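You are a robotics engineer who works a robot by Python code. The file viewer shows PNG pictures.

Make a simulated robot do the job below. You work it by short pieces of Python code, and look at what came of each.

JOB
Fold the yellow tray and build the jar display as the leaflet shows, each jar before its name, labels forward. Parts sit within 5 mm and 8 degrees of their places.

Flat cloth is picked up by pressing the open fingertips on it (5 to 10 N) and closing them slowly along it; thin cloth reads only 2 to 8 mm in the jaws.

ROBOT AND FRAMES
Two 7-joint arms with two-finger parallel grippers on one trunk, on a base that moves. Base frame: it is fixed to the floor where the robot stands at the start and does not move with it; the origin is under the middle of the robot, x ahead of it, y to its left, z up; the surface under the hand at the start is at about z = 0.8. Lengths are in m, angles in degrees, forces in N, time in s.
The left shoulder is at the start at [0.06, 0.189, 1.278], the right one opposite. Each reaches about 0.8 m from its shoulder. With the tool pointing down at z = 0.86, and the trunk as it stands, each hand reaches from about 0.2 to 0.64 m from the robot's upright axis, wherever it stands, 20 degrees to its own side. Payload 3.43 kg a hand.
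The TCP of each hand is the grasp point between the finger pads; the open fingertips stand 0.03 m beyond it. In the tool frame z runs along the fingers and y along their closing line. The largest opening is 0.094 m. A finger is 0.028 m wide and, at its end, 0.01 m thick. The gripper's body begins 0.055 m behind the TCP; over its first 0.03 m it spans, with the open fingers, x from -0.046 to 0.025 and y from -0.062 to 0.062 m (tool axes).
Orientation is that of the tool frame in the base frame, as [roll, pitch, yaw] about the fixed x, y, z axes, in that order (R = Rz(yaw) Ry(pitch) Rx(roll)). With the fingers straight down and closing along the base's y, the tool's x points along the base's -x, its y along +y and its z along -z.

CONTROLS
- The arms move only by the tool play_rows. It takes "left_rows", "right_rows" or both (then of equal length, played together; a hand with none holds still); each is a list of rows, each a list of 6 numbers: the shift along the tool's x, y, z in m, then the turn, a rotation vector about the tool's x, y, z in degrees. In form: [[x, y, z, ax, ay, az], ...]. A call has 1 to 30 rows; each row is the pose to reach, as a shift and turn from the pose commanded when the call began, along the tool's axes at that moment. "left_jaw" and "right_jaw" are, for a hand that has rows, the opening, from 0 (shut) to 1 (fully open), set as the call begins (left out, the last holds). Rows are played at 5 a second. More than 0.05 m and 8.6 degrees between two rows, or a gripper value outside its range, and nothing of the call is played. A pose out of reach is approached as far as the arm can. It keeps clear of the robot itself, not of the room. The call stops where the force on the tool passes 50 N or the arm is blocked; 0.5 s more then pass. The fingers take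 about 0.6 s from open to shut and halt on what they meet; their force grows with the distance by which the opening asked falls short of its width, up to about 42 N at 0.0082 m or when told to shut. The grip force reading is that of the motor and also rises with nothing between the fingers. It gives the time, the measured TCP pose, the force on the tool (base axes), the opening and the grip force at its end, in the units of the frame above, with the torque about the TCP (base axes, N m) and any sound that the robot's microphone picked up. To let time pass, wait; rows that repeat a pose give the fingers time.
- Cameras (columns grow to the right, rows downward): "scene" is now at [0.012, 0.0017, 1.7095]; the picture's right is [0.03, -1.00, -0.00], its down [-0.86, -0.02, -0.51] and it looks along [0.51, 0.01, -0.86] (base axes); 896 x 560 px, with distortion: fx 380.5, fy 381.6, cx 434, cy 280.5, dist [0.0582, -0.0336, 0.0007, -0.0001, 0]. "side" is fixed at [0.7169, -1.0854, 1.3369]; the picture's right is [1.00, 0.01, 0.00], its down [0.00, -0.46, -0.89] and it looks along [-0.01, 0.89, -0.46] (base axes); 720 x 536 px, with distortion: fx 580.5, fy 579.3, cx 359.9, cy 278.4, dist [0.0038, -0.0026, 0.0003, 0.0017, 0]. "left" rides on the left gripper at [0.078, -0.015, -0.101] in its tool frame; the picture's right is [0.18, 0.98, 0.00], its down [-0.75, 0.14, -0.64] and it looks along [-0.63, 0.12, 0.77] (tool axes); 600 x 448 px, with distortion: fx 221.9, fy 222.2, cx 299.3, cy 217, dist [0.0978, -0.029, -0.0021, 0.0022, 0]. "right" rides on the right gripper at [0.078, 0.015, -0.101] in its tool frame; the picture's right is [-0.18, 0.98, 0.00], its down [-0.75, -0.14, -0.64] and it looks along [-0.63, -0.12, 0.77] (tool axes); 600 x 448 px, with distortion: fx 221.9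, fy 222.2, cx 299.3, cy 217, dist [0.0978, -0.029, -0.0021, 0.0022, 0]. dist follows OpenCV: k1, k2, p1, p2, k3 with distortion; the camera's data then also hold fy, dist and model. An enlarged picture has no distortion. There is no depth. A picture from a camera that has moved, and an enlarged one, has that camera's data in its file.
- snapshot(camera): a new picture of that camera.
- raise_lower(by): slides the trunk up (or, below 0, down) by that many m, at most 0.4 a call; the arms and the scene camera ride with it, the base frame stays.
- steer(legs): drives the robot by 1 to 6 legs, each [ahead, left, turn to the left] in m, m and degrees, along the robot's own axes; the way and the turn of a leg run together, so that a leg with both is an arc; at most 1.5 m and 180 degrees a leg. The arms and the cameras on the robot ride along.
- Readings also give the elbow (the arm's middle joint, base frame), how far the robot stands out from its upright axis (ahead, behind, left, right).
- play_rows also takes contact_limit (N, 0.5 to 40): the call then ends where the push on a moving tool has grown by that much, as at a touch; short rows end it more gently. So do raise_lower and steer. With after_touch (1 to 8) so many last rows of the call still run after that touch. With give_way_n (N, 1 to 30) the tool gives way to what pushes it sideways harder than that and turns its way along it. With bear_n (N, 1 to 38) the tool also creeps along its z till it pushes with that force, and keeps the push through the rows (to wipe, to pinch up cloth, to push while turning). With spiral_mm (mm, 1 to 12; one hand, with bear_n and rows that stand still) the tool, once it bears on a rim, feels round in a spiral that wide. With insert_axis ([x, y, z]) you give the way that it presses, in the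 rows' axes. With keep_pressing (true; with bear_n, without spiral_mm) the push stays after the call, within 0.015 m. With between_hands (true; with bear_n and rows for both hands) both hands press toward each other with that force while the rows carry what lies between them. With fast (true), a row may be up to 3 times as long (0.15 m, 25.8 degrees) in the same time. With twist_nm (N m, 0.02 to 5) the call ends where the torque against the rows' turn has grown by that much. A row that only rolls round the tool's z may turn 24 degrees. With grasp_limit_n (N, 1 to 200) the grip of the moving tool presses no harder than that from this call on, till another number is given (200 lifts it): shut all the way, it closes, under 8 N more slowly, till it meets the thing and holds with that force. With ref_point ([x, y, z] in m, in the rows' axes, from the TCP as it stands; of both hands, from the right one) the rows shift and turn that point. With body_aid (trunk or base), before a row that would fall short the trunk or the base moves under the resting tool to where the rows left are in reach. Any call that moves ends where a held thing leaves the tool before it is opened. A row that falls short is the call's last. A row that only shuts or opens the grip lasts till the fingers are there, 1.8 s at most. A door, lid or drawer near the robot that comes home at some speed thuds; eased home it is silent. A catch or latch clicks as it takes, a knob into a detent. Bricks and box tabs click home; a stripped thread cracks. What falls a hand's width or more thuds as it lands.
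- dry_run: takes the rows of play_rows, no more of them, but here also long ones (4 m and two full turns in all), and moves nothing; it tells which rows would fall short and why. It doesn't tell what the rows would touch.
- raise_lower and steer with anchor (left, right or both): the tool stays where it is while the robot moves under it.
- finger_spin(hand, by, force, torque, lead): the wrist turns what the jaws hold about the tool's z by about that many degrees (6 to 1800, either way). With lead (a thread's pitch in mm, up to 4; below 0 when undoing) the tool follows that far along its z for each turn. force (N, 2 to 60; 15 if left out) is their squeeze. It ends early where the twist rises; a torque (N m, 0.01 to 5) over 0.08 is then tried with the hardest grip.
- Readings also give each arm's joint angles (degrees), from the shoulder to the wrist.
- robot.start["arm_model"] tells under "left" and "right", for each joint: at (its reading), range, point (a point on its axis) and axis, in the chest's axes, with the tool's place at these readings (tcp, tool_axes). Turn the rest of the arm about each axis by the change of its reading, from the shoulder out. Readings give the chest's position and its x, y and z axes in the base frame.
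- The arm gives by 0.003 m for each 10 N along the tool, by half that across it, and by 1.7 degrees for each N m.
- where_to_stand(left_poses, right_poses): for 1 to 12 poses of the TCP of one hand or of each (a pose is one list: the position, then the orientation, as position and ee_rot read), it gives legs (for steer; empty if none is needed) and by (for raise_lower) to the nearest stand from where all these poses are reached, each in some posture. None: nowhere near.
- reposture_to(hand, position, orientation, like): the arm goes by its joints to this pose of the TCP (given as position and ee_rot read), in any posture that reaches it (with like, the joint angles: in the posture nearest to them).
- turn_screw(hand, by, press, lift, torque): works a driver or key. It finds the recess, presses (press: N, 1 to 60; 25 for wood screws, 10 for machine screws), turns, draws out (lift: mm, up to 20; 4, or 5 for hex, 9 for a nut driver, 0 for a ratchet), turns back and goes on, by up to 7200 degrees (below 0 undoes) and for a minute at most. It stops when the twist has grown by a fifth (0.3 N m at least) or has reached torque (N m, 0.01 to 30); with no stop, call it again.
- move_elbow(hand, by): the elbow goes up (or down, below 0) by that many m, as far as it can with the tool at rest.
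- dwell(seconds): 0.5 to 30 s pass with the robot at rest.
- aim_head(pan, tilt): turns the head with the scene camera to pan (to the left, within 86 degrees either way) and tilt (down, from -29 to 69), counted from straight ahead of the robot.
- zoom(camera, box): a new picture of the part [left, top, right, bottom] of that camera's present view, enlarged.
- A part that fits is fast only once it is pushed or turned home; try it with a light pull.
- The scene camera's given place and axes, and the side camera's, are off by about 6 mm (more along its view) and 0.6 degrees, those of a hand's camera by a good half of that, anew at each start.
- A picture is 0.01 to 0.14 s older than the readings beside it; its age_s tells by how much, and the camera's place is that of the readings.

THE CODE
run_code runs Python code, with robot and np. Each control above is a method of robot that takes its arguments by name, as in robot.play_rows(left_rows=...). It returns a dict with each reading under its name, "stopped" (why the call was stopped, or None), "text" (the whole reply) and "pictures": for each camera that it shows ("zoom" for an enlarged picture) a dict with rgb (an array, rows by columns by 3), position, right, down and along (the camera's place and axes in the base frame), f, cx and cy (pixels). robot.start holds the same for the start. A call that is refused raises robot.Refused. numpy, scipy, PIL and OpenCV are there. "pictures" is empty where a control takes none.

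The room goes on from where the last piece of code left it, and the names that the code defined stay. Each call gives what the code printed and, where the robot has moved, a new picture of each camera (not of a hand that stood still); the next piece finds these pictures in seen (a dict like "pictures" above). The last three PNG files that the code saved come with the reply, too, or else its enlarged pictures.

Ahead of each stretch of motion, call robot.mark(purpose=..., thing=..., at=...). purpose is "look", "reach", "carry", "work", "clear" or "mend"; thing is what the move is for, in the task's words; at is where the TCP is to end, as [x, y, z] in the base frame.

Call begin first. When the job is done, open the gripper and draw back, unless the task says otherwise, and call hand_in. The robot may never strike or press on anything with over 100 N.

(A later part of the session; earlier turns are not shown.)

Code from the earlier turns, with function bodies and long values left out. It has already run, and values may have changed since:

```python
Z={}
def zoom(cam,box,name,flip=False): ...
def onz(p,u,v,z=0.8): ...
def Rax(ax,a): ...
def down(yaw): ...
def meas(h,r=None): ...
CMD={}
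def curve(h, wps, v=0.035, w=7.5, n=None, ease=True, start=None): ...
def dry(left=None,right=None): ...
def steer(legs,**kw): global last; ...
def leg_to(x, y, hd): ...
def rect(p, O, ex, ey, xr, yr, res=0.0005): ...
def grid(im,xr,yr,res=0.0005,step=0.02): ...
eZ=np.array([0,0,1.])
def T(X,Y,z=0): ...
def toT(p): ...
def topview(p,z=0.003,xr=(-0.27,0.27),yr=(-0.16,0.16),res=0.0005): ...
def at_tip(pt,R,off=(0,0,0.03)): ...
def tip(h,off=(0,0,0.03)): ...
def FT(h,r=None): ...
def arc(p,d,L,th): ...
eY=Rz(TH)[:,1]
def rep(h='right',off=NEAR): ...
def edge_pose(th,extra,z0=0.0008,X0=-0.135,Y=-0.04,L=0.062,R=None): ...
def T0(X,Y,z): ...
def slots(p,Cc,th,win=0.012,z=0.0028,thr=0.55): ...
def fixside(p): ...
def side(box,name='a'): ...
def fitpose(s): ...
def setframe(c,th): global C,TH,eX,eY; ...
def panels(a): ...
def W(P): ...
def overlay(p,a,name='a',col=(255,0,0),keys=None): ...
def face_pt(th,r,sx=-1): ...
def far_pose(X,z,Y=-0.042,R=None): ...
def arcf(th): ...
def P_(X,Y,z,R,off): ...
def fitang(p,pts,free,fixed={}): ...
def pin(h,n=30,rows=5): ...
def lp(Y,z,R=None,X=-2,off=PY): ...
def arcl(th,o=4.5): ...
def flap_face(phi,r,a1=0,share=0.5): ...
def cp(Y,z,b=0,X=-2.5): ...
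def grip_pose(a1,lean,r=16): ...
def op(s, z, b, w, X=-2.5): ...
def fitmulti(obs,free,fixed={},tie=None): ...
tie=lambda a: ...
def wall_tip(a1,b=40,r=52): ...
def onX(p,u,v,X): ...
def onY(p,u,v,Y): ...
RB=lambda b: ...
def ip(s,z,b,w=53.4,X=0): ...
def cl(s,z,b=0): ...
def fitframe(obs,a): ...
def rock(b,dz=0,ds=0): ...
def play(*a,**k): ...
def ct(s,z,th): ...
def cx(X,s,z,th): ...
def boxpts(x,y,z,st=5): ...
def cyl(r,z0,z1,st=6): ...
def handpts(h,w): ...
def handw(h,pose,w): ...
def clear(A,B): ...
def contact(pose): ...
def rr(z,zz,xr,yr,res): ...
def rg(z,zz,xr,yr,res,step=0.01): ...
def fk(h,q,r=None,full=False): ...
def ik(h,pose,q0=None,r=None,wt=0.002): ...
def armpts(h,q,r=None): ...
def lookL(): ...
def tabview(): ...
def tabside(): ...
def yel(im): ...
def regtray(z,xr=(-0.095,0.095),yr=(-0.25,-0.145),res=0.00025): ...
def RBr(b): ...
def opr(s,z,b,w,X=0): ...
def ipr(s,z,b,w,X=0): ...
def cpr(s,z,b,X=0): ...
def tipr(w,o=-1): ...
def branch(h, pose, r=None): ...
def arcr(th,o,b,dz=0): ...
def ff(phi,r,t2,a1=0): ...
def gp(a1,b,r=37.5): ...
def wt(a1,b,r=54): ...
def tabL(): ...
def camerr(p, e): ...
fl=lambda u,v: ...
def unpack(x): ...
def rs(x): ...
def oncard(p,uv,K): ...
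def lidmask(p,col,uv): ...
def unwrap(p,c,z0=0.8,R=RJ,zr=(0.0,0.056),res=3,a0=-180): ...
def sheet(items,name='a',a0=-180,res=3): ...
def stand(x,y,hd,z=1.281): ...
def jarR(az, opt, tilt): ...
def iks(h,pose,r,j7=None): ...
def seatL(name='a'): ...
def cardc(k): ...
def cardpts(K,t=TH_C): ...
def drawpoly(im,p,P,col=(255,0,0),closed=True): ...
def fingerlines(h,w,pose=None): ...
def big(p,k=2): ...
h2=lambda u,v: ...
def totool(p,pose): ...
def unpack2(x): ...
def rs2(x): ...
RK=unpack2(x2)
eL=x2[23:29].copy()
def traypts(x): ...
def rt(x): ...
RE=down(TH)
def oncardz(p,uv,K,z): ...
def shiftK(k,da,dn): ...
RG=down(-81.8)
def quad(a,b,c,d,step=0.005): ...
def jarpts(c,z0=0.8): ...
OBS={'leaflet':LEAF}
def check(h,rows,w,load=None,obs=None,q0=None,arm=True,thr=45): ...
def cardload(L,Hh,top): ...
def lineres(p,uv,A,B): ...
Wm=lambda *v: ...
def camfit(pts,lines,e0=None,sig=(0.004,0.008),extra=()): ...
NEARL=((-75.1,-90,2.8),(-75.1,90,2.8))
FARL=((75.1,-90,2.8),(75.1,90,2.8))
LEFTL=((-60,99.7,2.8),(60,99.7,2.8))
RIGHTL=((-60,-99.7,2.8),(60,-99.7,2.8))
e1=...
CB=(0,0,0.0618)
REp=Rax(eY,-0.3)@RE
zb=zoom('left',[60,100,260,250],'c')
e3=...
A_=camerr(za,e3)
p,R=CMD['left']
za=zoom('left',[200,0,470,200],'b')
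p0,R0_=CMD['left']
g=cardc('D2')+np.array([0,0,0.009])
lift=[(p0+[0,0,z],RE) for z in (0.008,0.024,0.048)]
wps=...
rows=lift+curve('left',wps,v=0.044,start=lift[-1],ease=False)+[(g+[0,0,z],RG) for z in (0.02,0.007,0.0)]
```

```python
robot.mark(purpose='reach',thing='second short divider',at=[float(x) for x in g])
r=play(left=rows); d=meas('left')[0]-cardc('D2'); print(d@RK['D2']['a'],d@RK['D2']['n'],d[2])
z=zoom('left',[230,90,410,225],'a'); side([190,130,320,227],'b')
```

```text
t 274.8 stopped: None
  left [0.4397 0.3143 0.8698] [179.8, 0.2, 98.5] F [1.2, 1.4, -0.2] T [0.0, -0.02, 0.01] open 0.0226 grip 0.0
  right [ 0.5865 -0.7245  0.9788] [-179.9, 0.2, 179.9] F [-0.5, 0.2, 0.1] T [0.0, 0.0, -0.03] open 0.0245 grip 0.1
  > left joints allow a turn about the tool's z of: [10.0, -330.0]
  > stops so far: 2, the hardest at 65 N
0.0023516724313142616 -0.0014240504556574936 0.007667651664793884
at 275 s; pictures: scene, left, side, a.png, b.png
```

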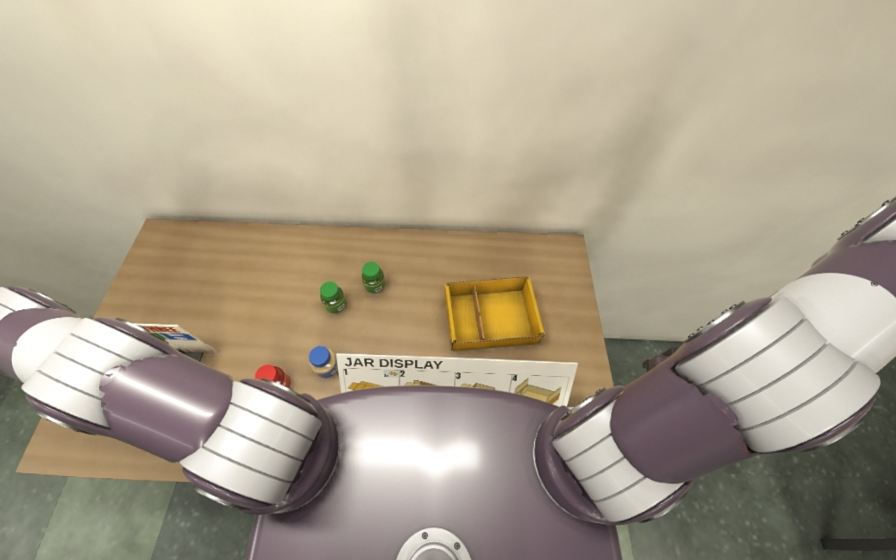

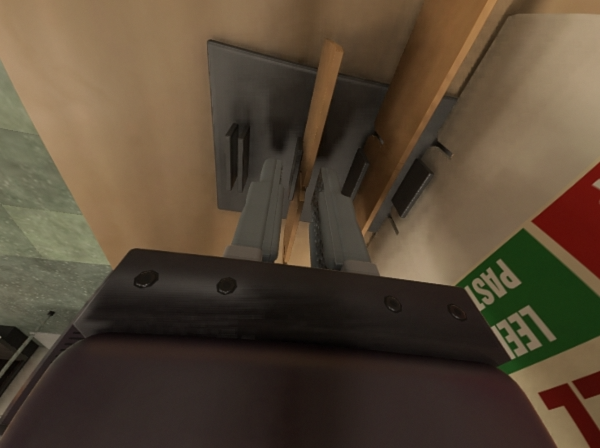

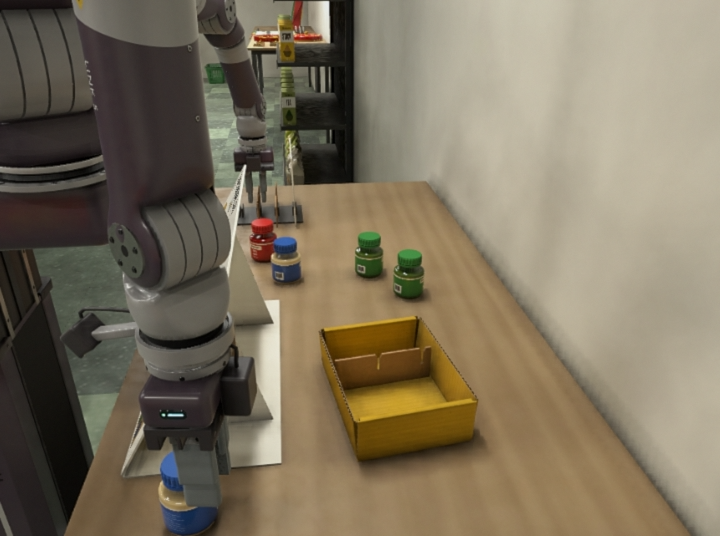

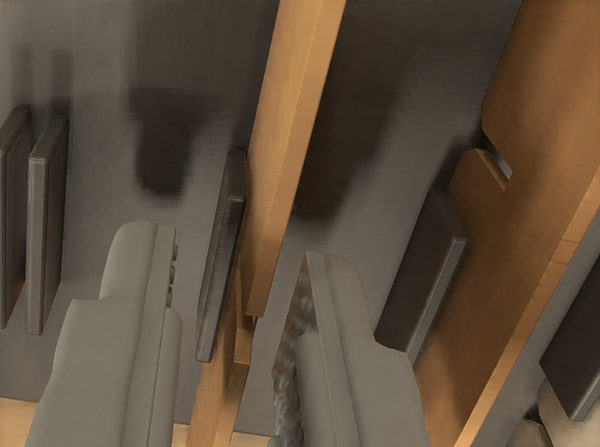

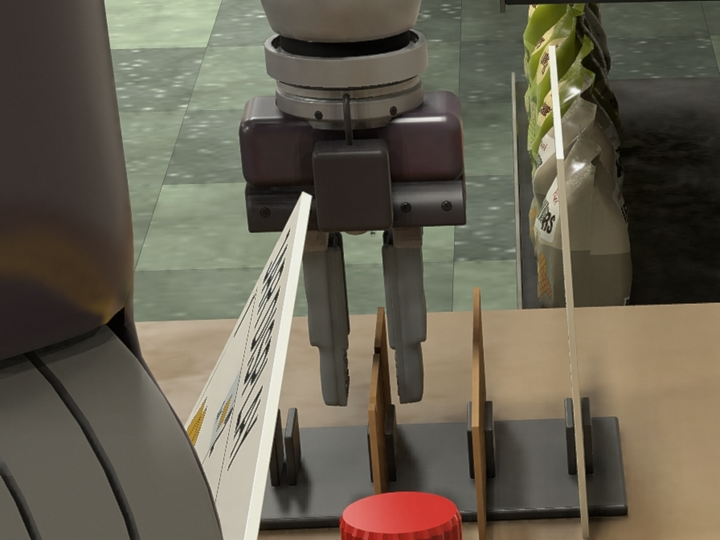

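```python
a=camerr(Z['a'],eL); p,R=meas('left')
ys=[]
for uv in [(246,315),(265,317),(321,5),(344,5),(235,364),(250,365)]:
    X=onz(a,*uv,p[2]-0.0077); t=R.T@(X-p)*1000; print(uv,np.round(t,1)); ys.append(t[1])
print(np.mean(ys))
```

```text
(246, 315) [8.5 1.1 7.7]
(265, 317) [8.7 4.3 7.7]
(321, 5) [54.8  1.4  7.5]
(344, 5) [55.4  4.2  7.5]
(235, 364) [-1.6  1.2  7.7]
(250, 365) [-1.3  3.8  7.7]
2.662492274742291
at 275 s; pictures: none, as the robot has not moved
```

```python
p,R=CMD['left']; r=play(left=[(p+R[:,1]*0.002,R)]*5,left_jaw=0.0,grasp_limit_n=20)
z=zoom('left',[230,0,410,225],'a')
```

```text
t 276.3 stopped: None
  left [0.441  0.3129 0.8702] [179.9, 0.3, 98.5] F [1.0, 0.0, -1.1] T [-0.03, -0.03, 0.03] open 0.002 grip 37.6
  right [ 0.5865 -0.7245  0.9788] [-179.9, 0.2, 179.9] F [0.1, 0.6, 0.4] T [0.02, 0.02, 0.0] open 0.0245 grip 0.1
  > left joints allow a turn about the tool's z of: [10.0, -330.0]
  > stops so far: 2, the hardest at 65 N
at 276 s; pictures: scene, left, side, a.png
```

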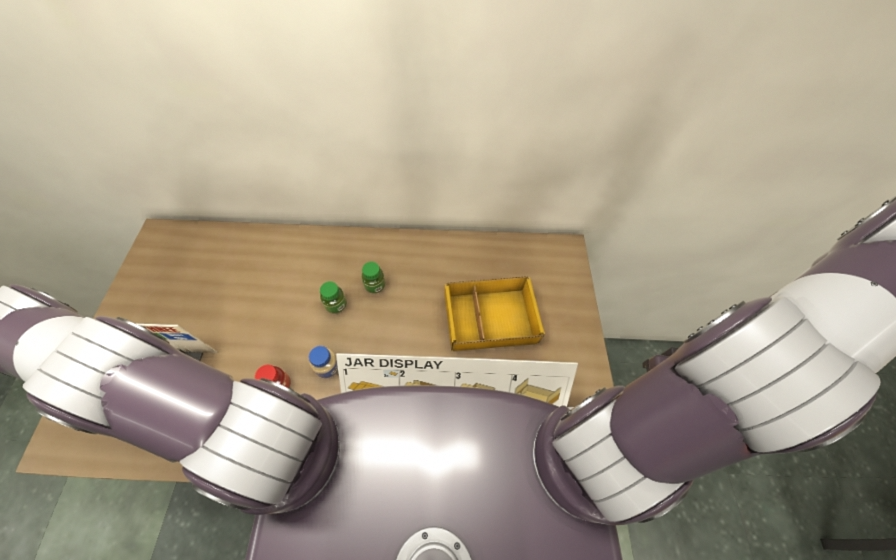

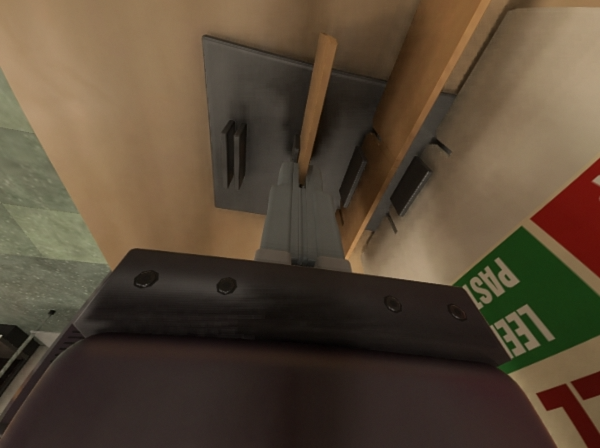

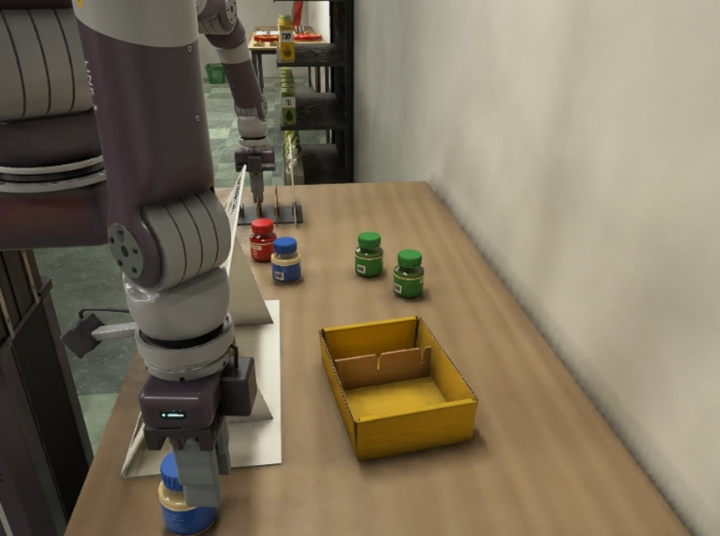

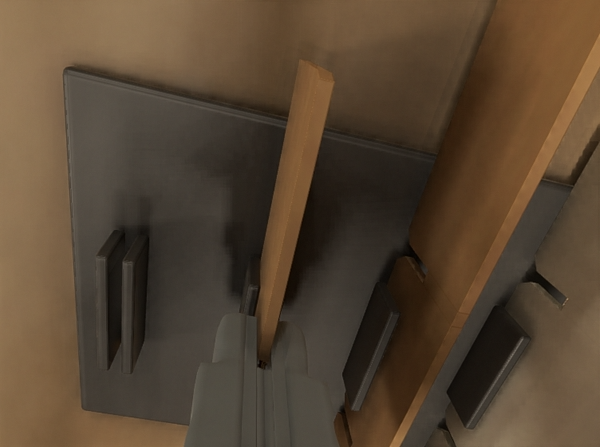

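```python
OBS.pop('D2',None)
OBS['D1']=W(quad([-72.5,33.4,2.8],[72.5,33.4,2.8],[72.5,33.4,55.6],[-72.5,33.4,55.6],5)/1000)
def traycloud():
    L=[]
    for s,xt in ((-1,78.9),(1,80.5)): L.append(quad([s*75.1,-105,2.8],[s*75.1,105,2.8],[s*xt,105,63.7],[s*xt,-105,63.7],3))
    for s in (-1,1): L+= [quad([-75,s*99.7,2.8],[75,s*99.7,2.8],[75,s*99.7,65.3],[-75,s*99.7,65.3],3),quad([-75,s*99.7,65.3],[75,s*99.7,65.3],[75,s*110,65.3],[-75,s*110,65.3],3)]
    return W(np.concatenate(L)/1000)
OBS['tray']=traycloud()
p0,R0_=CMD['left']
lift=[(p0+[0,0,z],RG) for z in (0.007,0.02,0.038)]
h1=P_(1.7,-34.9,78,RE,CB)
wps=[(p0+[0.001,-0.008,0.065],RG),(p0+[0.004,-0.045,0.095],down(-78)),([0.475,0.14,0.98],down(-56)),([0.605,0.02,0.98],down(-28)),([0.72,-0.16,0.975],down(0)),(h1[0]+[-0.008,0.06,0.02],RE),h1]
rows=lift+curve('left',wps,v=0.046,start=lift[-1],ease=True)+[P_(1.7,-34.9,z,REp,CB) for z in (62,40,22,12)]
print(len(rows)); check('left',rows,3,cardload(0.145,0.0528,0.009)); dry(left=rows)
```

```text
28
{('hand', 'LD'): (np.float64(29.9), 0), ('hand', 'H'): (np.float64(27.5), 1), ('load', 'LD'): (np.float64(41.2), 0), ('load', 'R2'): (np.float64(34.5), 7), ('load', 'B1'): (np.float64(35.4), 13), ('load', 'G1'): (np.float64(36.5), 12), ('load', 'G2'): (np.float64(35.4), 14), ('load', 'D1'): (np.float64(44.7), 21), ('load', 'tray'): (np.float64(2.1), 27), ('arm', 'H'): (np.float64(25.8), 0)}
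q end [-44.2  79.5  11.9  49.5  -0.4  39.   51.4   0. ] max err 0.0 j7 range -160 51 j6 max 41
every row is in reach
at 276 s; pictures: scene, side
```

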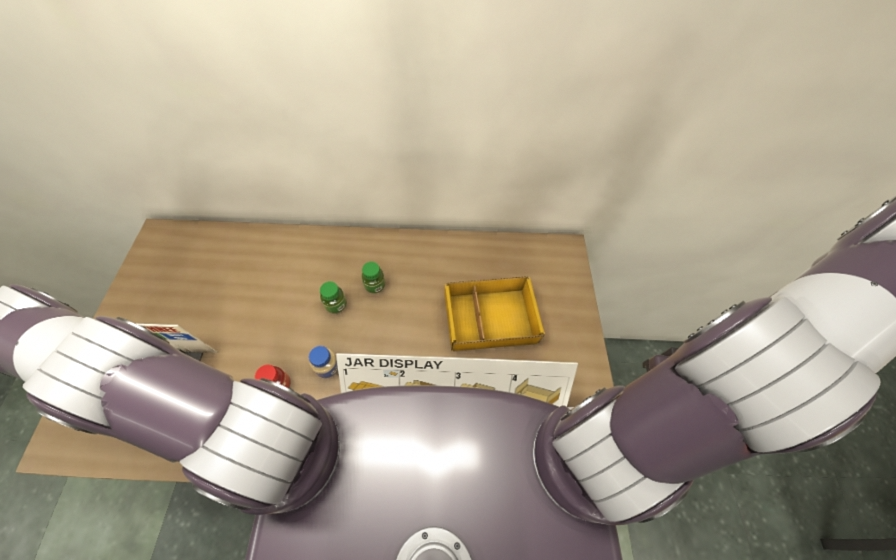

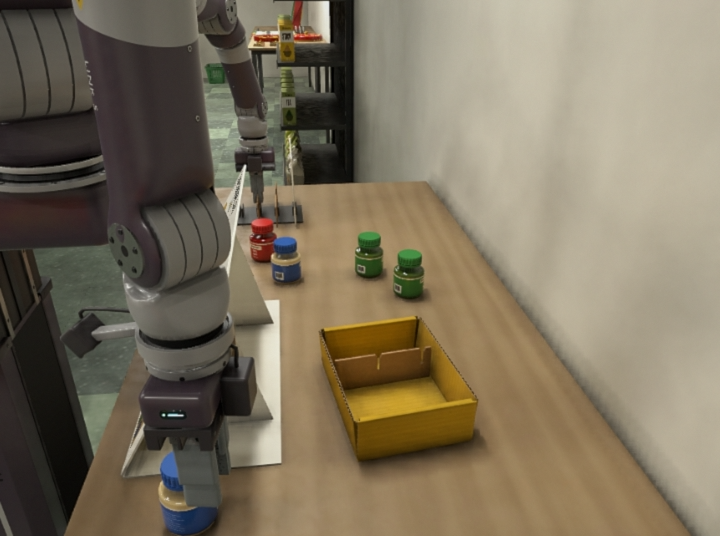

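```python
wps[-2]=(h1[0]+0.06*eY+[0,0,0.02],RE)
rows=lift+curve('left',wps,v=0.046,start=lift[-1],ease=True)+[P_(1.5,-34.9,z,REp,CB) for z in (64,44,26,18)]
robot.mark(purpose='carry',thing='second short divider',at=[float(x) for x in T(0,-0.0333,0.0646)])
r=play(left=rows); rep('left',CB)
side([310,290,490,470],'a'); za=zoom('left',[180,0,560,280],'b'); zb=zoom('left',[100,0,330,280],'c')
```

```text
t 283.0 stopped: None
  left [ 0.7626 -0.4473  0.8795] [-180.0, 0.4, -164.1] F [-0.2, -0.1, -0.7] T [0.01, 0.03, 0.01] open 0.0024 grip 21.9
  right [ 0.5846 -0.7244  0.9777] [179.8, -0.1, 179.9] F [0.2, -0.2, -0.4] T [0.02, 0.01, 0.0] open 0.0245 grip 0.1
  > left joints allow a turn about the tool's z of: [220.0, -120.0]
  > stops so far: 2, the hardest at 65 N
None tip [  1.0027 -34.2563  17.7015] cmd [  1.5 -34.9  18. ] F [-0.2197 -0.0416 -0.7   ] T [0.01, 0.03, 0.01] other F [ 0.1378 -0.247  -0.4   ]
at 283 s; pictures: scene, left, side, a.png, b.png, c.png
```

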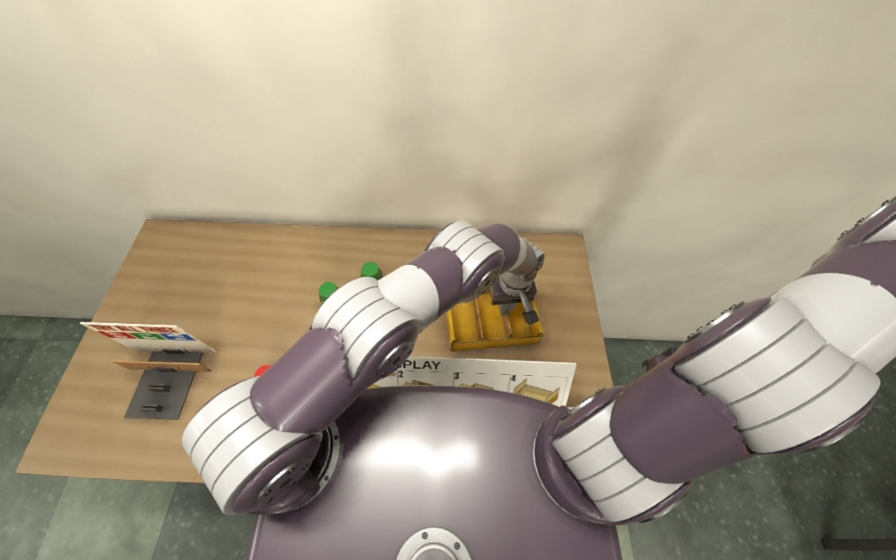

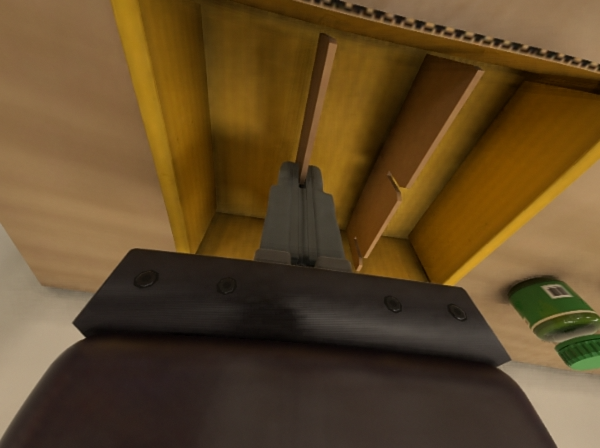

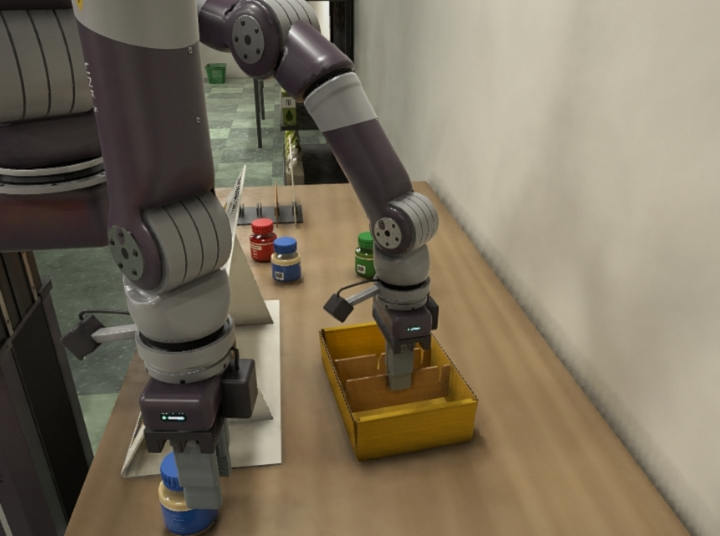

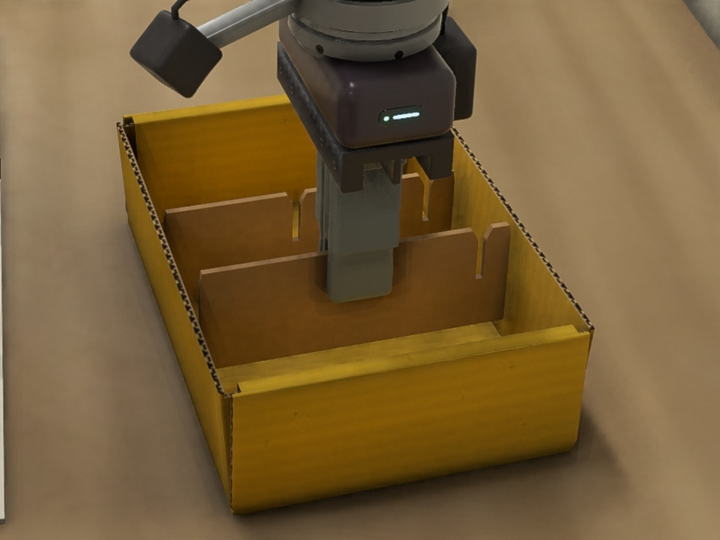

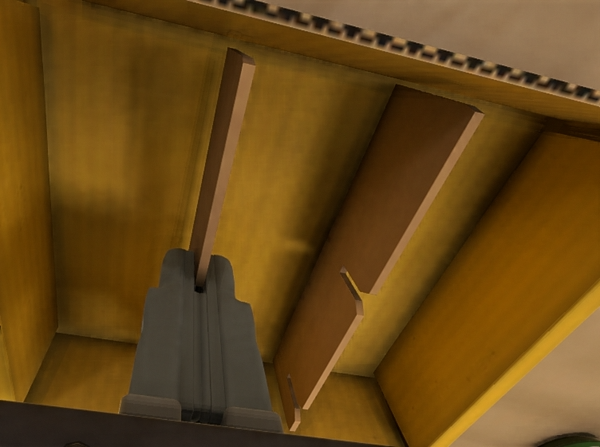

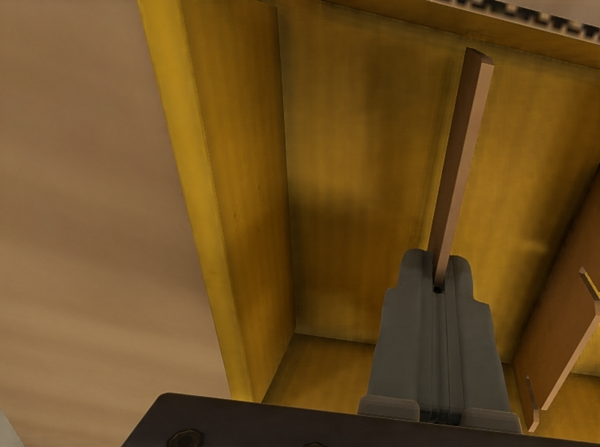

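```python
e4=camfit([(za,(546,131),(-70.7,99.7,2.8)),(za,(57,326),(70.7,-99.7,2.8)),(za,(375,372),(70.7,99.7,2.8)),(zb,(277,7),(-70.7,-99.7,2.8))],
          [(za,(60,333),*FARL),(za,(372,377),*FARL),(za,(200,30),*NEARL),(za,(500,105),*NEARL)],e0=e1)
A_=camerr(za,e4)
for zb_ in (0.0145,): print('D2',[np.round(toT(onz(A_,*uv,0.8+z))*1000,1) for uv,z in [((228,48),zb_),((243,62),zb_+.0528),((256,66),zb_+.0528),((195,286),zb_+.0528),((204,287),zb_+.0528)]])
print('D1',[np.round(toT(onz(A_,*uv,0.8+z))*1000,1) for uv,z in [((396,85),.0028),((475,111),.0556),((484,114),.0556),((369,293),.0556),((376,294),.0556)]])
for uv in [(200,274),(503,318),(510,226),(479,278)]: print('card',np.round(toT(onY(Z['a'],*uv,-0.0348))*1000,1))
for uv in [(165,213),(453,172),(425,220),(297,240)]: print('D1',np.round(toT(onY(Z['a'],*uv,0.0318))*1000,1))
```

```text
e [ 2.8 -2.6  3.8] [-0.06  0.15 -0.16] res [-0.1 -0.3  1.1  0.7 -0.7  0.5 -0.2 -0.4 -0.3  0.3  0.1 -0.1]
D2 [array([-72.5, -34.4,  14.5]), array([-72. , -34.2,  67.3]), array([-71.8, -31.1,  67.3]), array([-11.1, -33.8,  67.3]), array([-11.3, -30.8,  67.3])]
D1 [array([-73.4,  31.8,   2.8]), array([-73. ,  32. ,  55.6]), array([-72.8,  34.9,  55.6]), array([-13.2,  32.1,  55.6]), array([-13.3,  34.9,  55.6])]
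card [-72.1 -34.8  69.9]
card [ 74.2 -34.8  16.3]
card [ 73.5 -34.8  69. ]
card [ 60.3 -34.8  42.2]
D1 [-72.9  31.8  56.9]
D1 [72.5 31.8 55.5]
D1 [59.3 31.8 29.1]
D1 [-7.2 31.8 29.2]
at 283 s; pictures: none, as the robot has not moved
```

```python
r=play(left=[P_(0.8,-35.5,z,REp,CB) for z in (13,9,6.5,5,3.5,2,0.5,-1)],contact_limit=2.5); rep('left',CB)
if r['stopped']:
    p,R=CMD['left']; r=play(left=[(p-[0,0,0.001],R)]); rep('left',CB)
side([310,290,490,470],'a'); za=zoom('left',[180,0,560,280],'b')
```

```text
t 284.9 stopped: stopped in row 7 (left hand): the force on the tool changed by as much as was asked; the commanded pose now lies on the row's line, as far along as the tool got
  left [ 0.7621 -0.4509  0.8664] [180.0, 0.4, -164.2] F [0.0, -0.3, 0.6] T [-0.02, 0.07, -0.01] open 0.0024 grip 22.1
  right [ 0.5846 -0.7245  0.9776] [179.8, -0.1, 179.9] F [0.8, 0.8, 0.8] T [-0.02, 0.01, 0.02] open 0.0245 grip 0.0
  > left joints allow a turn about the tool's z of: [220.0, -120.0]
  > stops so far: 2, the hardest at 65 N
  > stopped in row 7 (left hand): the force on the tool changed by as much as was asked; the commanded pose now lies on the row's line, as far along as the tool got
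stopped in row 7 (left hand): the force on the tool changed by as much as was asked; the commanded pose now lies on the row's line, as far along as the tool got tip [ -0.4609 -37.5839   4.6015] cmd [ -0.4609 -37.5839   4.6015] F [-0.0819 -0.2886  0.6   ] T [-0.02, 0.07, -0.01] other F [0.988  0.5513 0.8   ]
t 285.3 stopped: None
  left [ 0.7631 -0.4502  0.8666] [-179.9, 0.4, -164.2] F [1.4, -0.5, 2.6] T [-0.01, 0.1, 0.06] open 0.0024 grip 22.1
  right [ 0.5846 -0.7244  0.9777] [179.9, -0.1, 179.9] F [0.4, -0.7, 0.0] T [-0.02, 0.01, 0.0] open 0.0245 grip 0.2
  > left joints allow a turn about the tool's z of: [220.0, -120.0]
  > stops so far: 2, the hardest at 65 N
None tip [  0.6921 -37.2913   4.8016] cmd [ -0.4609 -37.5839   3.6015] F [ 1.2104 -0.8631  2.6   ] T [-0.01, 0.1, 0.06] other F [ 0.1937 -0.7826  0.    ]
at 285 s; pictures: scene, left, side, a.png, b.png
```

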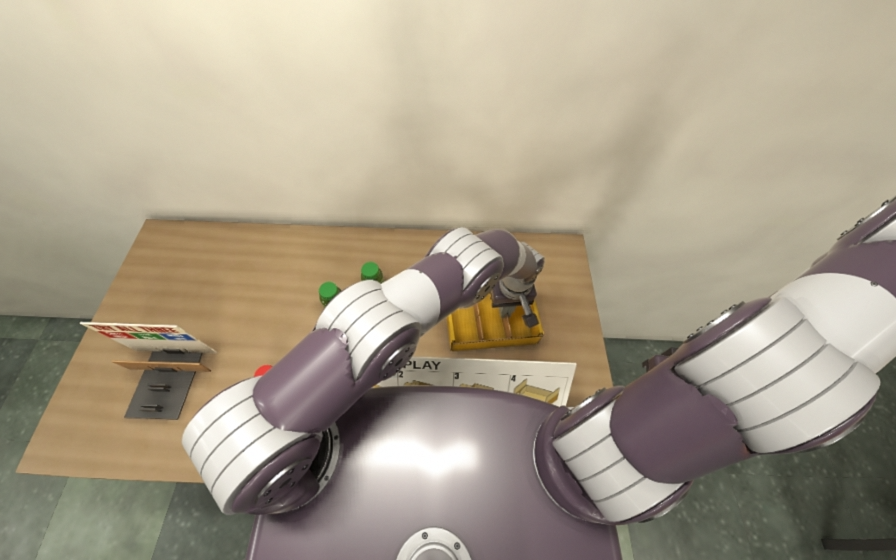

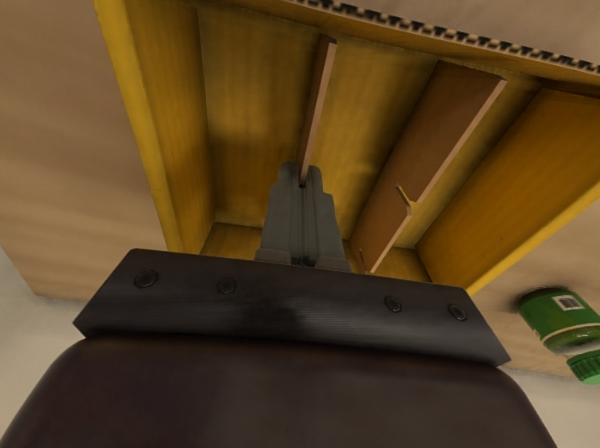

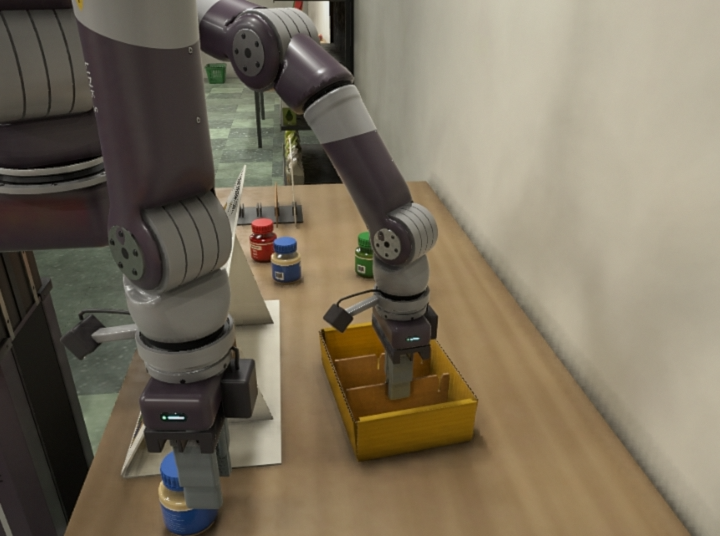

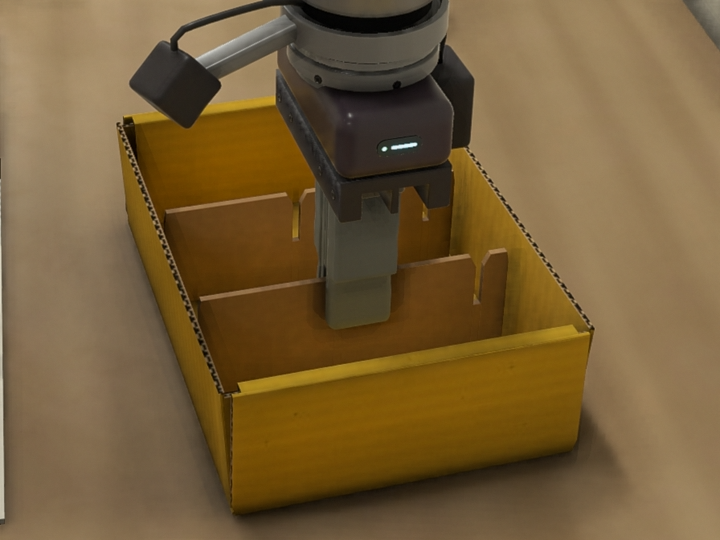

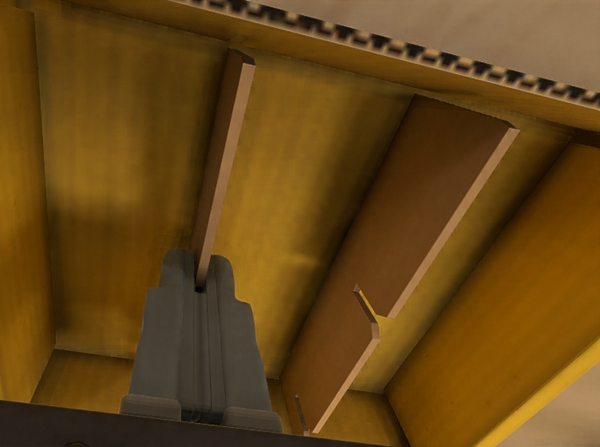

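```python
e5=camfit([(za,(571,141),(-70.7,99.7,2.8)),(za,(54,340),(70.7,-99.7,2.8)),(za,(386,388),(70.7,99.7,2.8)),(za,(34,12),(-70.7,-99.7,2.8))],
          [(za,(58,349),*FARL),(za,(380,394),*FARL)],e0=e4)
A_=camerr(za,e5)
for zb_ in (0.0028,): print('D2',[np.round(toT(onz(A_,*uv,0.8+z))*1000,1) for uv,z in [((228,49),zb_),((243,62),zb_+.0528),((256,66),zb_+.0528),((195,286),zb_+.0528),((204,287),zb_+.0528)]])
print('D1',[np.round(toT(onz(A_,*uv,0.8+z))*1000,1) for uv,z in [((415,94),.0028),((509,127),.0556),((519,130),.0556),((386,317),.0556),((393,318),.0556)]])
for uv in [(199,300),(507,252),(476,303)]: print('card',np.round(toT(onY(Z['a'],*uv,-0.0355))*1000,1))
```

```text
e [ 3.2 -2.   3.9] [ 0.18 -0.01 -0.2 ] res [ 0.3  0.1  1.7  2.  -1.9  0.7 -0.3 -0.6 -0.9 -0.7]
D2 [array([-73.1, -36.2,   2.8]), array([-72.6, -35.9,  55.6]), array([-72.5, -32.7,  55.6]), array([-12. , -35.6,  55.6]), array([-12.1, -32.6,  55.6])]
D1 [array([-73.3,  32.6,   2.8]), array([-72.5,  33.1,  55.6]), array([-72.3,  36.1,  55.6]), array([-12.3,  33. ,  55.6]), array([-12.3,  35.6,  55.6])]
card [-72.8 -35.5  56.4]
card [ 72.9 -35.5  55. ]
card [ 59.5 -35.5  28.5]
at 285 s; pictures: none, as the robot has not moved
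```

```python
za=zoom('left',[185,0,345,120],'a'); zb=zoom('left',[410,30,570,150],'b'); zc=zoom('left',[200,150,440,290],'c')
```

```text
at 285 s; pictures: a.png, b.png, c.png
```

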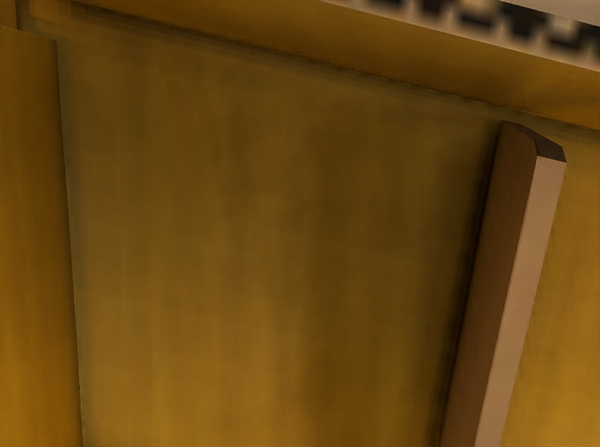

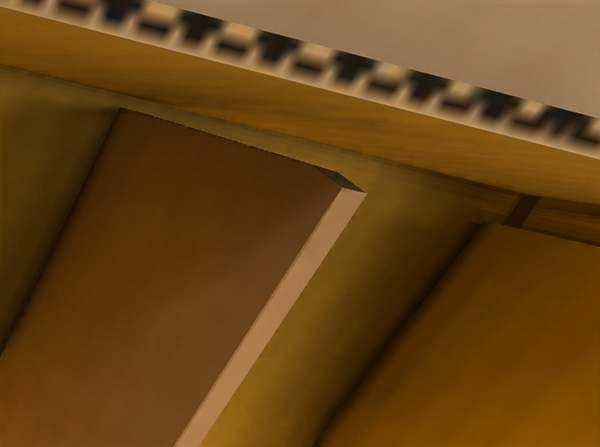

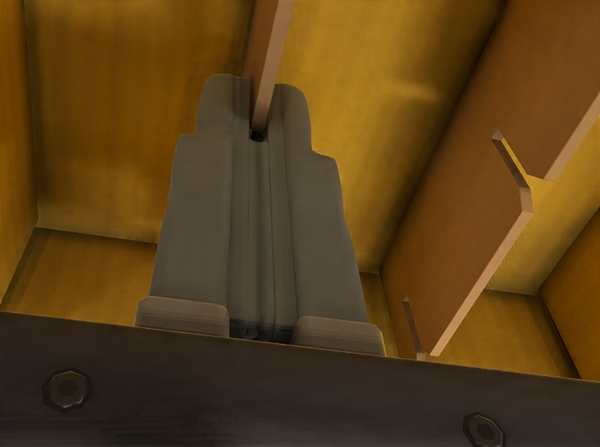

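```python
e5=camfit([(zb,(485,222),(-70.7,99.7,2.8)),(zc,(38,217),(70.7,-99.7,2.8)),(zc,(539,289),(70.7,99.7,2.8)),(za,(56,40),(-70.7,-99.7,2.8))],
          [(zc,(40,227),*FARL),(zc,(535,295),*FARL),(za,(82,446),*RIGHTL),(zb,(318,446),*LEFTL),(zb,(500,188),*NEARL),(za,(100,10),*NEARL)],e0=e4)
A_,B_,C_=[camerr(z,e5) for z in (za,zb,zc)]
f=lambda L:[np.round(toT(onz(p,*uv,0.8+z))*1000,1) for p,uv,z in L]
print('D2',f([(A_,(503,121),.0028),(A_,(441,446),.0028),(A_,(537,156),.0556),(A_,(567,162),.0556),(C_,(252,126),.0556),(C_,(265,128),.0556)]))
print('D1',f([(B_,(120,107),.0028),(B_,(0,355),.0028),(C_,(381,268),.0028),(B_,(342,188),.0556),(B_,(367,194),.0556),(C_,(544,178),.0556),(C_,(555,180),.0556)]))
```

```text
e [ 3.  -2.6  3.6] [ 0.1   0.02 -0.18] res [ 1.2 -0.7 -0.1  0.6  0.3 -0.4 -0.4  0.3 -0.3  0.9 -0.6  1.6  1.3 -0.4]
D2 [array([-73.8, -36.3,   2.8]), array([-26.9, -36.1,   2.8]), array([-72.8, -36. ,  55.6]), array([-72.9, -33. ,  55.6]), array([-13.8, -35.7,  55.6]), array([-13.8, -32.8,  55.6])]
D1 [array([-73.8,  32.1,   2.8]), array([-35.6,  31.8,   2.8]), array([71.6, 32.4,  2.8]), array([-72.7,  33.1,  55.6]), array([-72.7,  36.1,  55.6]), array([-12.9,  33. ,  55.6]), array([-12.9,  35.8,  55.6])]
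at 285 s; pictures: none, as the robot has not moved
```

```python
p,R=CMD['left']
r=play(left=[(p+eY*a/1000+eZ*b/1000,R) for a,b in ((0.3,2.6),(1.4,2.6),(1.4,1.2),(1.4,0.0))]); rep('left',CB)
za=zoom('left',[185,0,345,120],'a'); zb=zoom('left',[410,30,570,150],'b'); zc=zoom('left',[200,150,440,290],'c')
```

```text
t 286.3 stopped: None
  left [ 0.7612 -0.4476  0.8663] [180.0, 0.4, -164.1] F [-1.6, 0.8, 4.9] T [0.07, 0.1, -0.08] open 0.0024 grip 22.0
  right [ 0.5844 -0.7244  0.9778] [179.8, -0.1, 179.9] F [-0.1, 0.5, -0.3] T [0.01, 0.04, 0.02] open 0.0245 grip 0.0
  > left joints allow a turn about the tool's z of: [220.0, -120.0]
  > stops so far: 2, the hardest at 65 N
None tip [ -0.426  -34.1628   4.5015] cmd [ -0.4609 -36.1839   3.6015] F [-1.3209  1.2063  4.9   ] T [0.07, 0.1, -0.08] other F [ 0.0403  0.5083 -0.3   ]
at 286 s; pictures: scene, side, a.png, b.png, c.png
```

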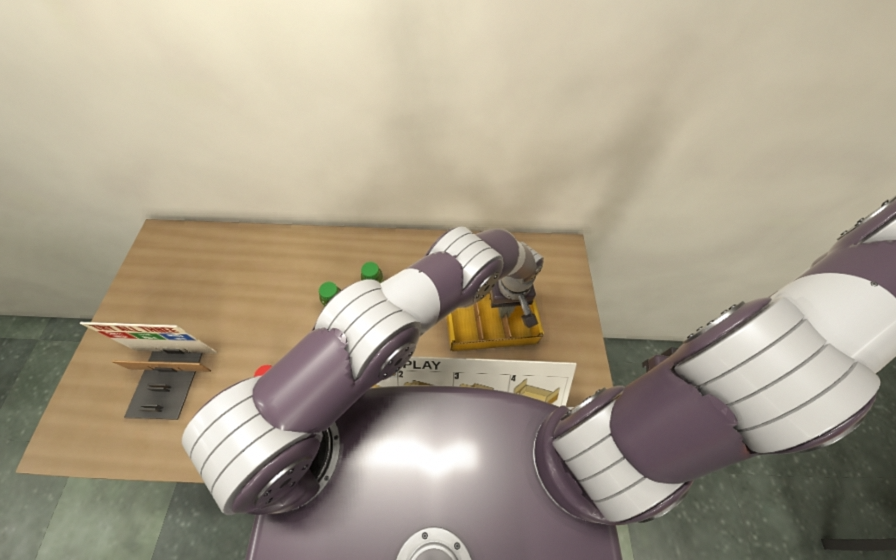

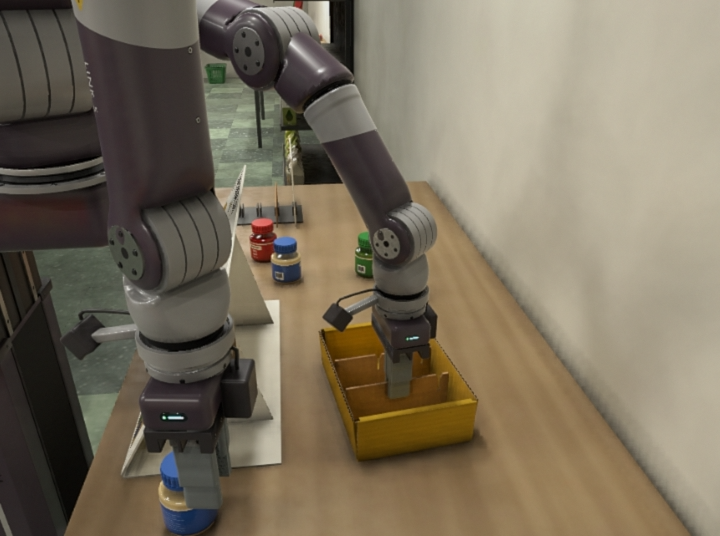

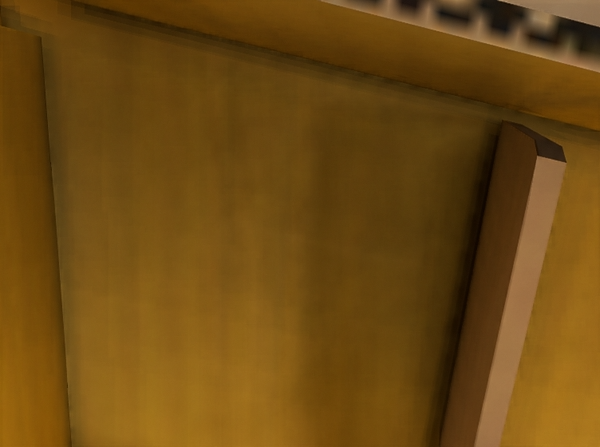

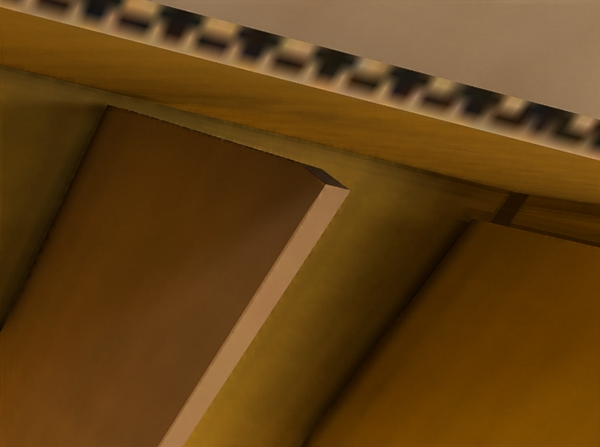

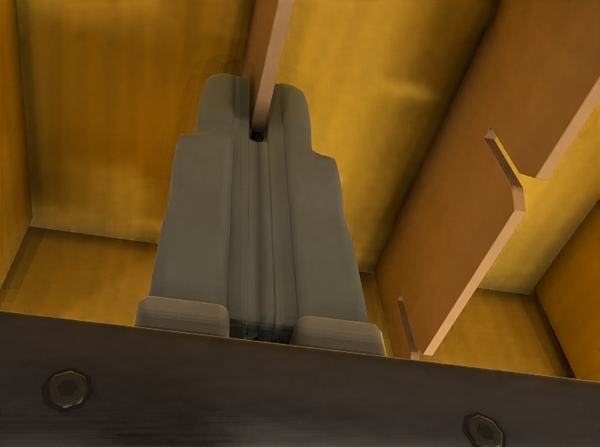

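```python
p,R=CMD['left']
r=play(left=[(p+eZ*0.001,R)],quiet=True); rep('left',CB)
robot.mark(purpose='clear',thing='second short divider',at=[float(x) for x in T(0,-0.033,0.13)])
r=play(left=[CMD['left']],left_jaw=0.234); rep('left',CB)
side([310,290,490,470],'a'); za=zoom('left',[180,0,560,280],'b')
```

```text
None tip [ -0.426  -34.1628   4.5015] cmd [ -0.4609 -36.1839   4.6015] F [ 0.6331 -0.6994  0.3   ] T [0.02, 0.01, 0.01] other F [-0.6864 -0.221   0.2   ]
t 287.4 stopped: None
  left [ 0.7607 -0.4474  0.8661] [180.0, 0.5, -164.1] F [0.5, 0.1, -0.3] T [0.0, 0.01, 0.01] open 0.0222 grip 0.1
  right [ 0.5845 -0.7245  0.9777] [179.8, -0.1, 179.9] F [-0.4, -0.6, 0.2] T [-0.04, 0.0, -0.03] open 0.0245 grip 0.0
  > left joints allow a turn about the tool's z of: [220.0, -120.0]
  > stops so far: 2, the hardest at 65 N
None tip [ -0.7446 -33.8338   4.3024] cmd [ -0.4609 -36.1839   4.6015] F [-0.2174  0.1864  0.32  ] T [0.0, 0.01, 0.01] other F [-0.0177 -0.0989  0.01  ]
at 287 s; pictures: scene, left, side, a.png, b.png
```

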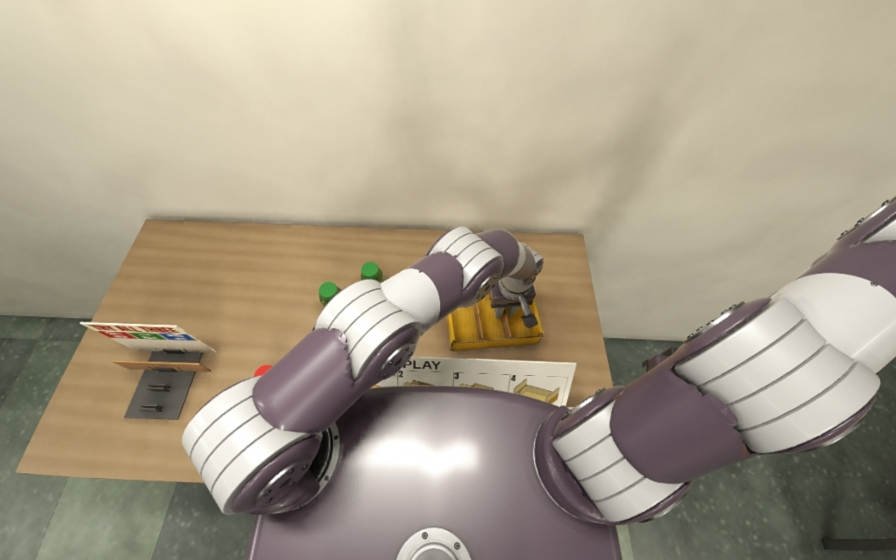

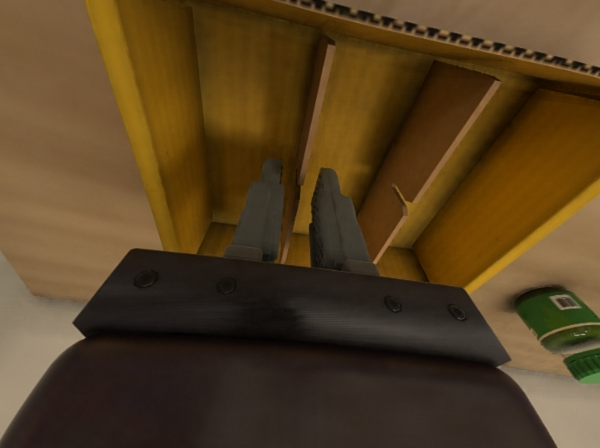

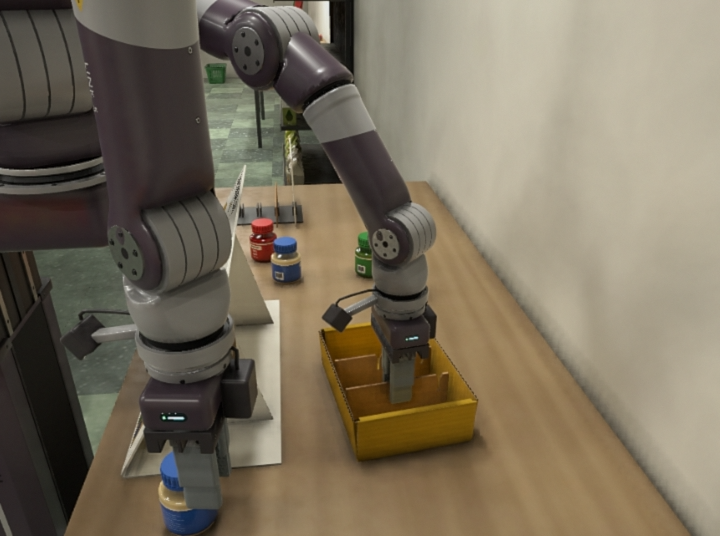

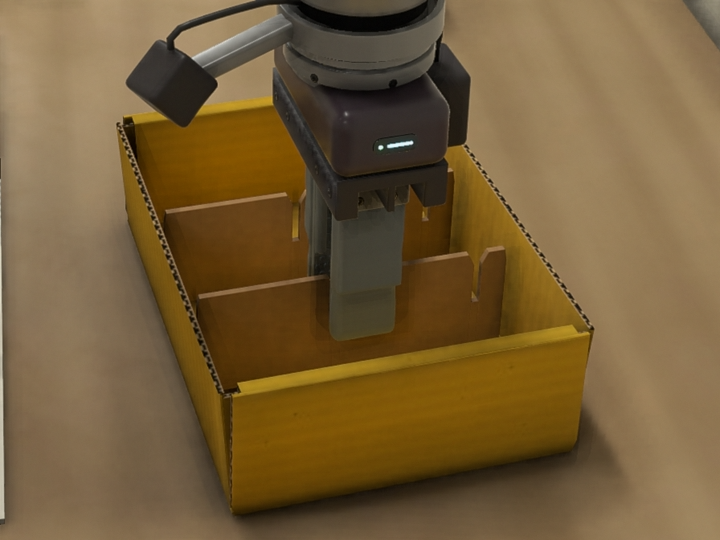

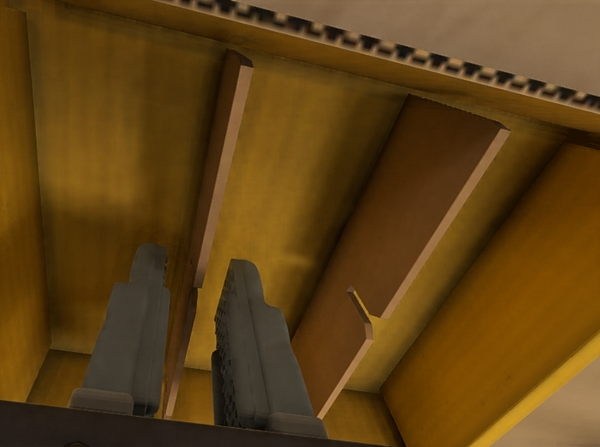

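```python
OBS['D2']=W(quad([-73,-32.8,2.8],[72,-32.8,2.8],[72,-32.8,55.6],[-73,-32.8,55.6],5)/1000)
K=RK['LD']; RLD=Rax(K['a'],-7.5)@RG; print(RLD[:,2])
def ldp(a,n,z,R=RLD): 
    c=RK['LD']['o']+RK['LD']['n']*0.0015; return at_tip(np.r_[(c+K['a']*a/1000+K['n']*n/1000)[:2],z/1000],R)
p0,R0_=CMD['left']; p0=p0+eY*0.001
lift=[(p0+[0,0,z],RE) for z in (0.008,0.024,0.048)]
wps=[(p0+eY*0.02+[0,0,0.085],RE),([0.72,-0.17,0.965],down(0)),([0.60,0.02,0.965],down(-28)),([0.49,0.15,0.96],Rax(K['a'],-4)@down(-62)),ldp(-50,-30,905,Rax(K['a'],-7.5)@down(-80)),ldp(-4,-9,877)]
rows=lift+curve('left',wps,v=0.044,start=lift[-1],ease=False)+[ldp(-1.5,-5,862),ldp(-1.5,-3.5,851),ldp(-1.5,-3,847.5)]
hp0=handpts
def handpts(h,w):
    cy=13 if h=='right' else -13
    L=[boxpts((-14,14),(w/2,w/2+10),(0,30)),boxpts((-14,14),(-w/2-10,-w/2),(0,30)),boxpts((-14,14),(w/2,w/2+15),(-55,0)),boxpts((-14,14),(-w/2-15,-w/2),(-55,0)),
       boxpts((-26,25),(-51,51),(-108,-55)),boxpts((-46,-26),(-22,22),(-102,-55)),cyl(41,-170,-108),cyl(50,-255,-170),boxpts((70,106),(cy-18,cy+18),(-130,-92)),boxpts((35,80),(cy-10,cy+8),(-145,-115))]
    return np.concatenate(L)/1000
Kh=RK['H']; OBS['H']=quad(Kh['TL'],Kh['TR'],Kh['BR'],Kh['BL'],0.002)
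print(len(rows)); check('left',rows,22.6); dry(left=rows)
for i in range(len(rows)-8,len(rows)): print(i, round(clear(OBS['H'],handw('left',rows[i],22.6)),1))
```

```text
[ 0.1292  0.0188 -0.9914]
27
{('hand', 'LD'): (np.float64(7.6), 25), ('hand', 'H'): (np.float64(5.0), 26), ('hand', 'tray'): (np.float64(39.3), 0), ('hand', 'D2'): (np.float64(9.0), 0), ('arm', 'H'): (np.float64(8.5), 26)}
q end [  68.3   62.7   45.3   32.8   11.7   37.2 -168.3    0. ] max err 0.0 j7 range -170 51 j6 max 39
every row is in reach
19 53.5
20 45.6
21 39.3
22 30.7
23 10.5
24 6.8
25 5.4
26 5.0
at 287 s; pictures: scene, side
```

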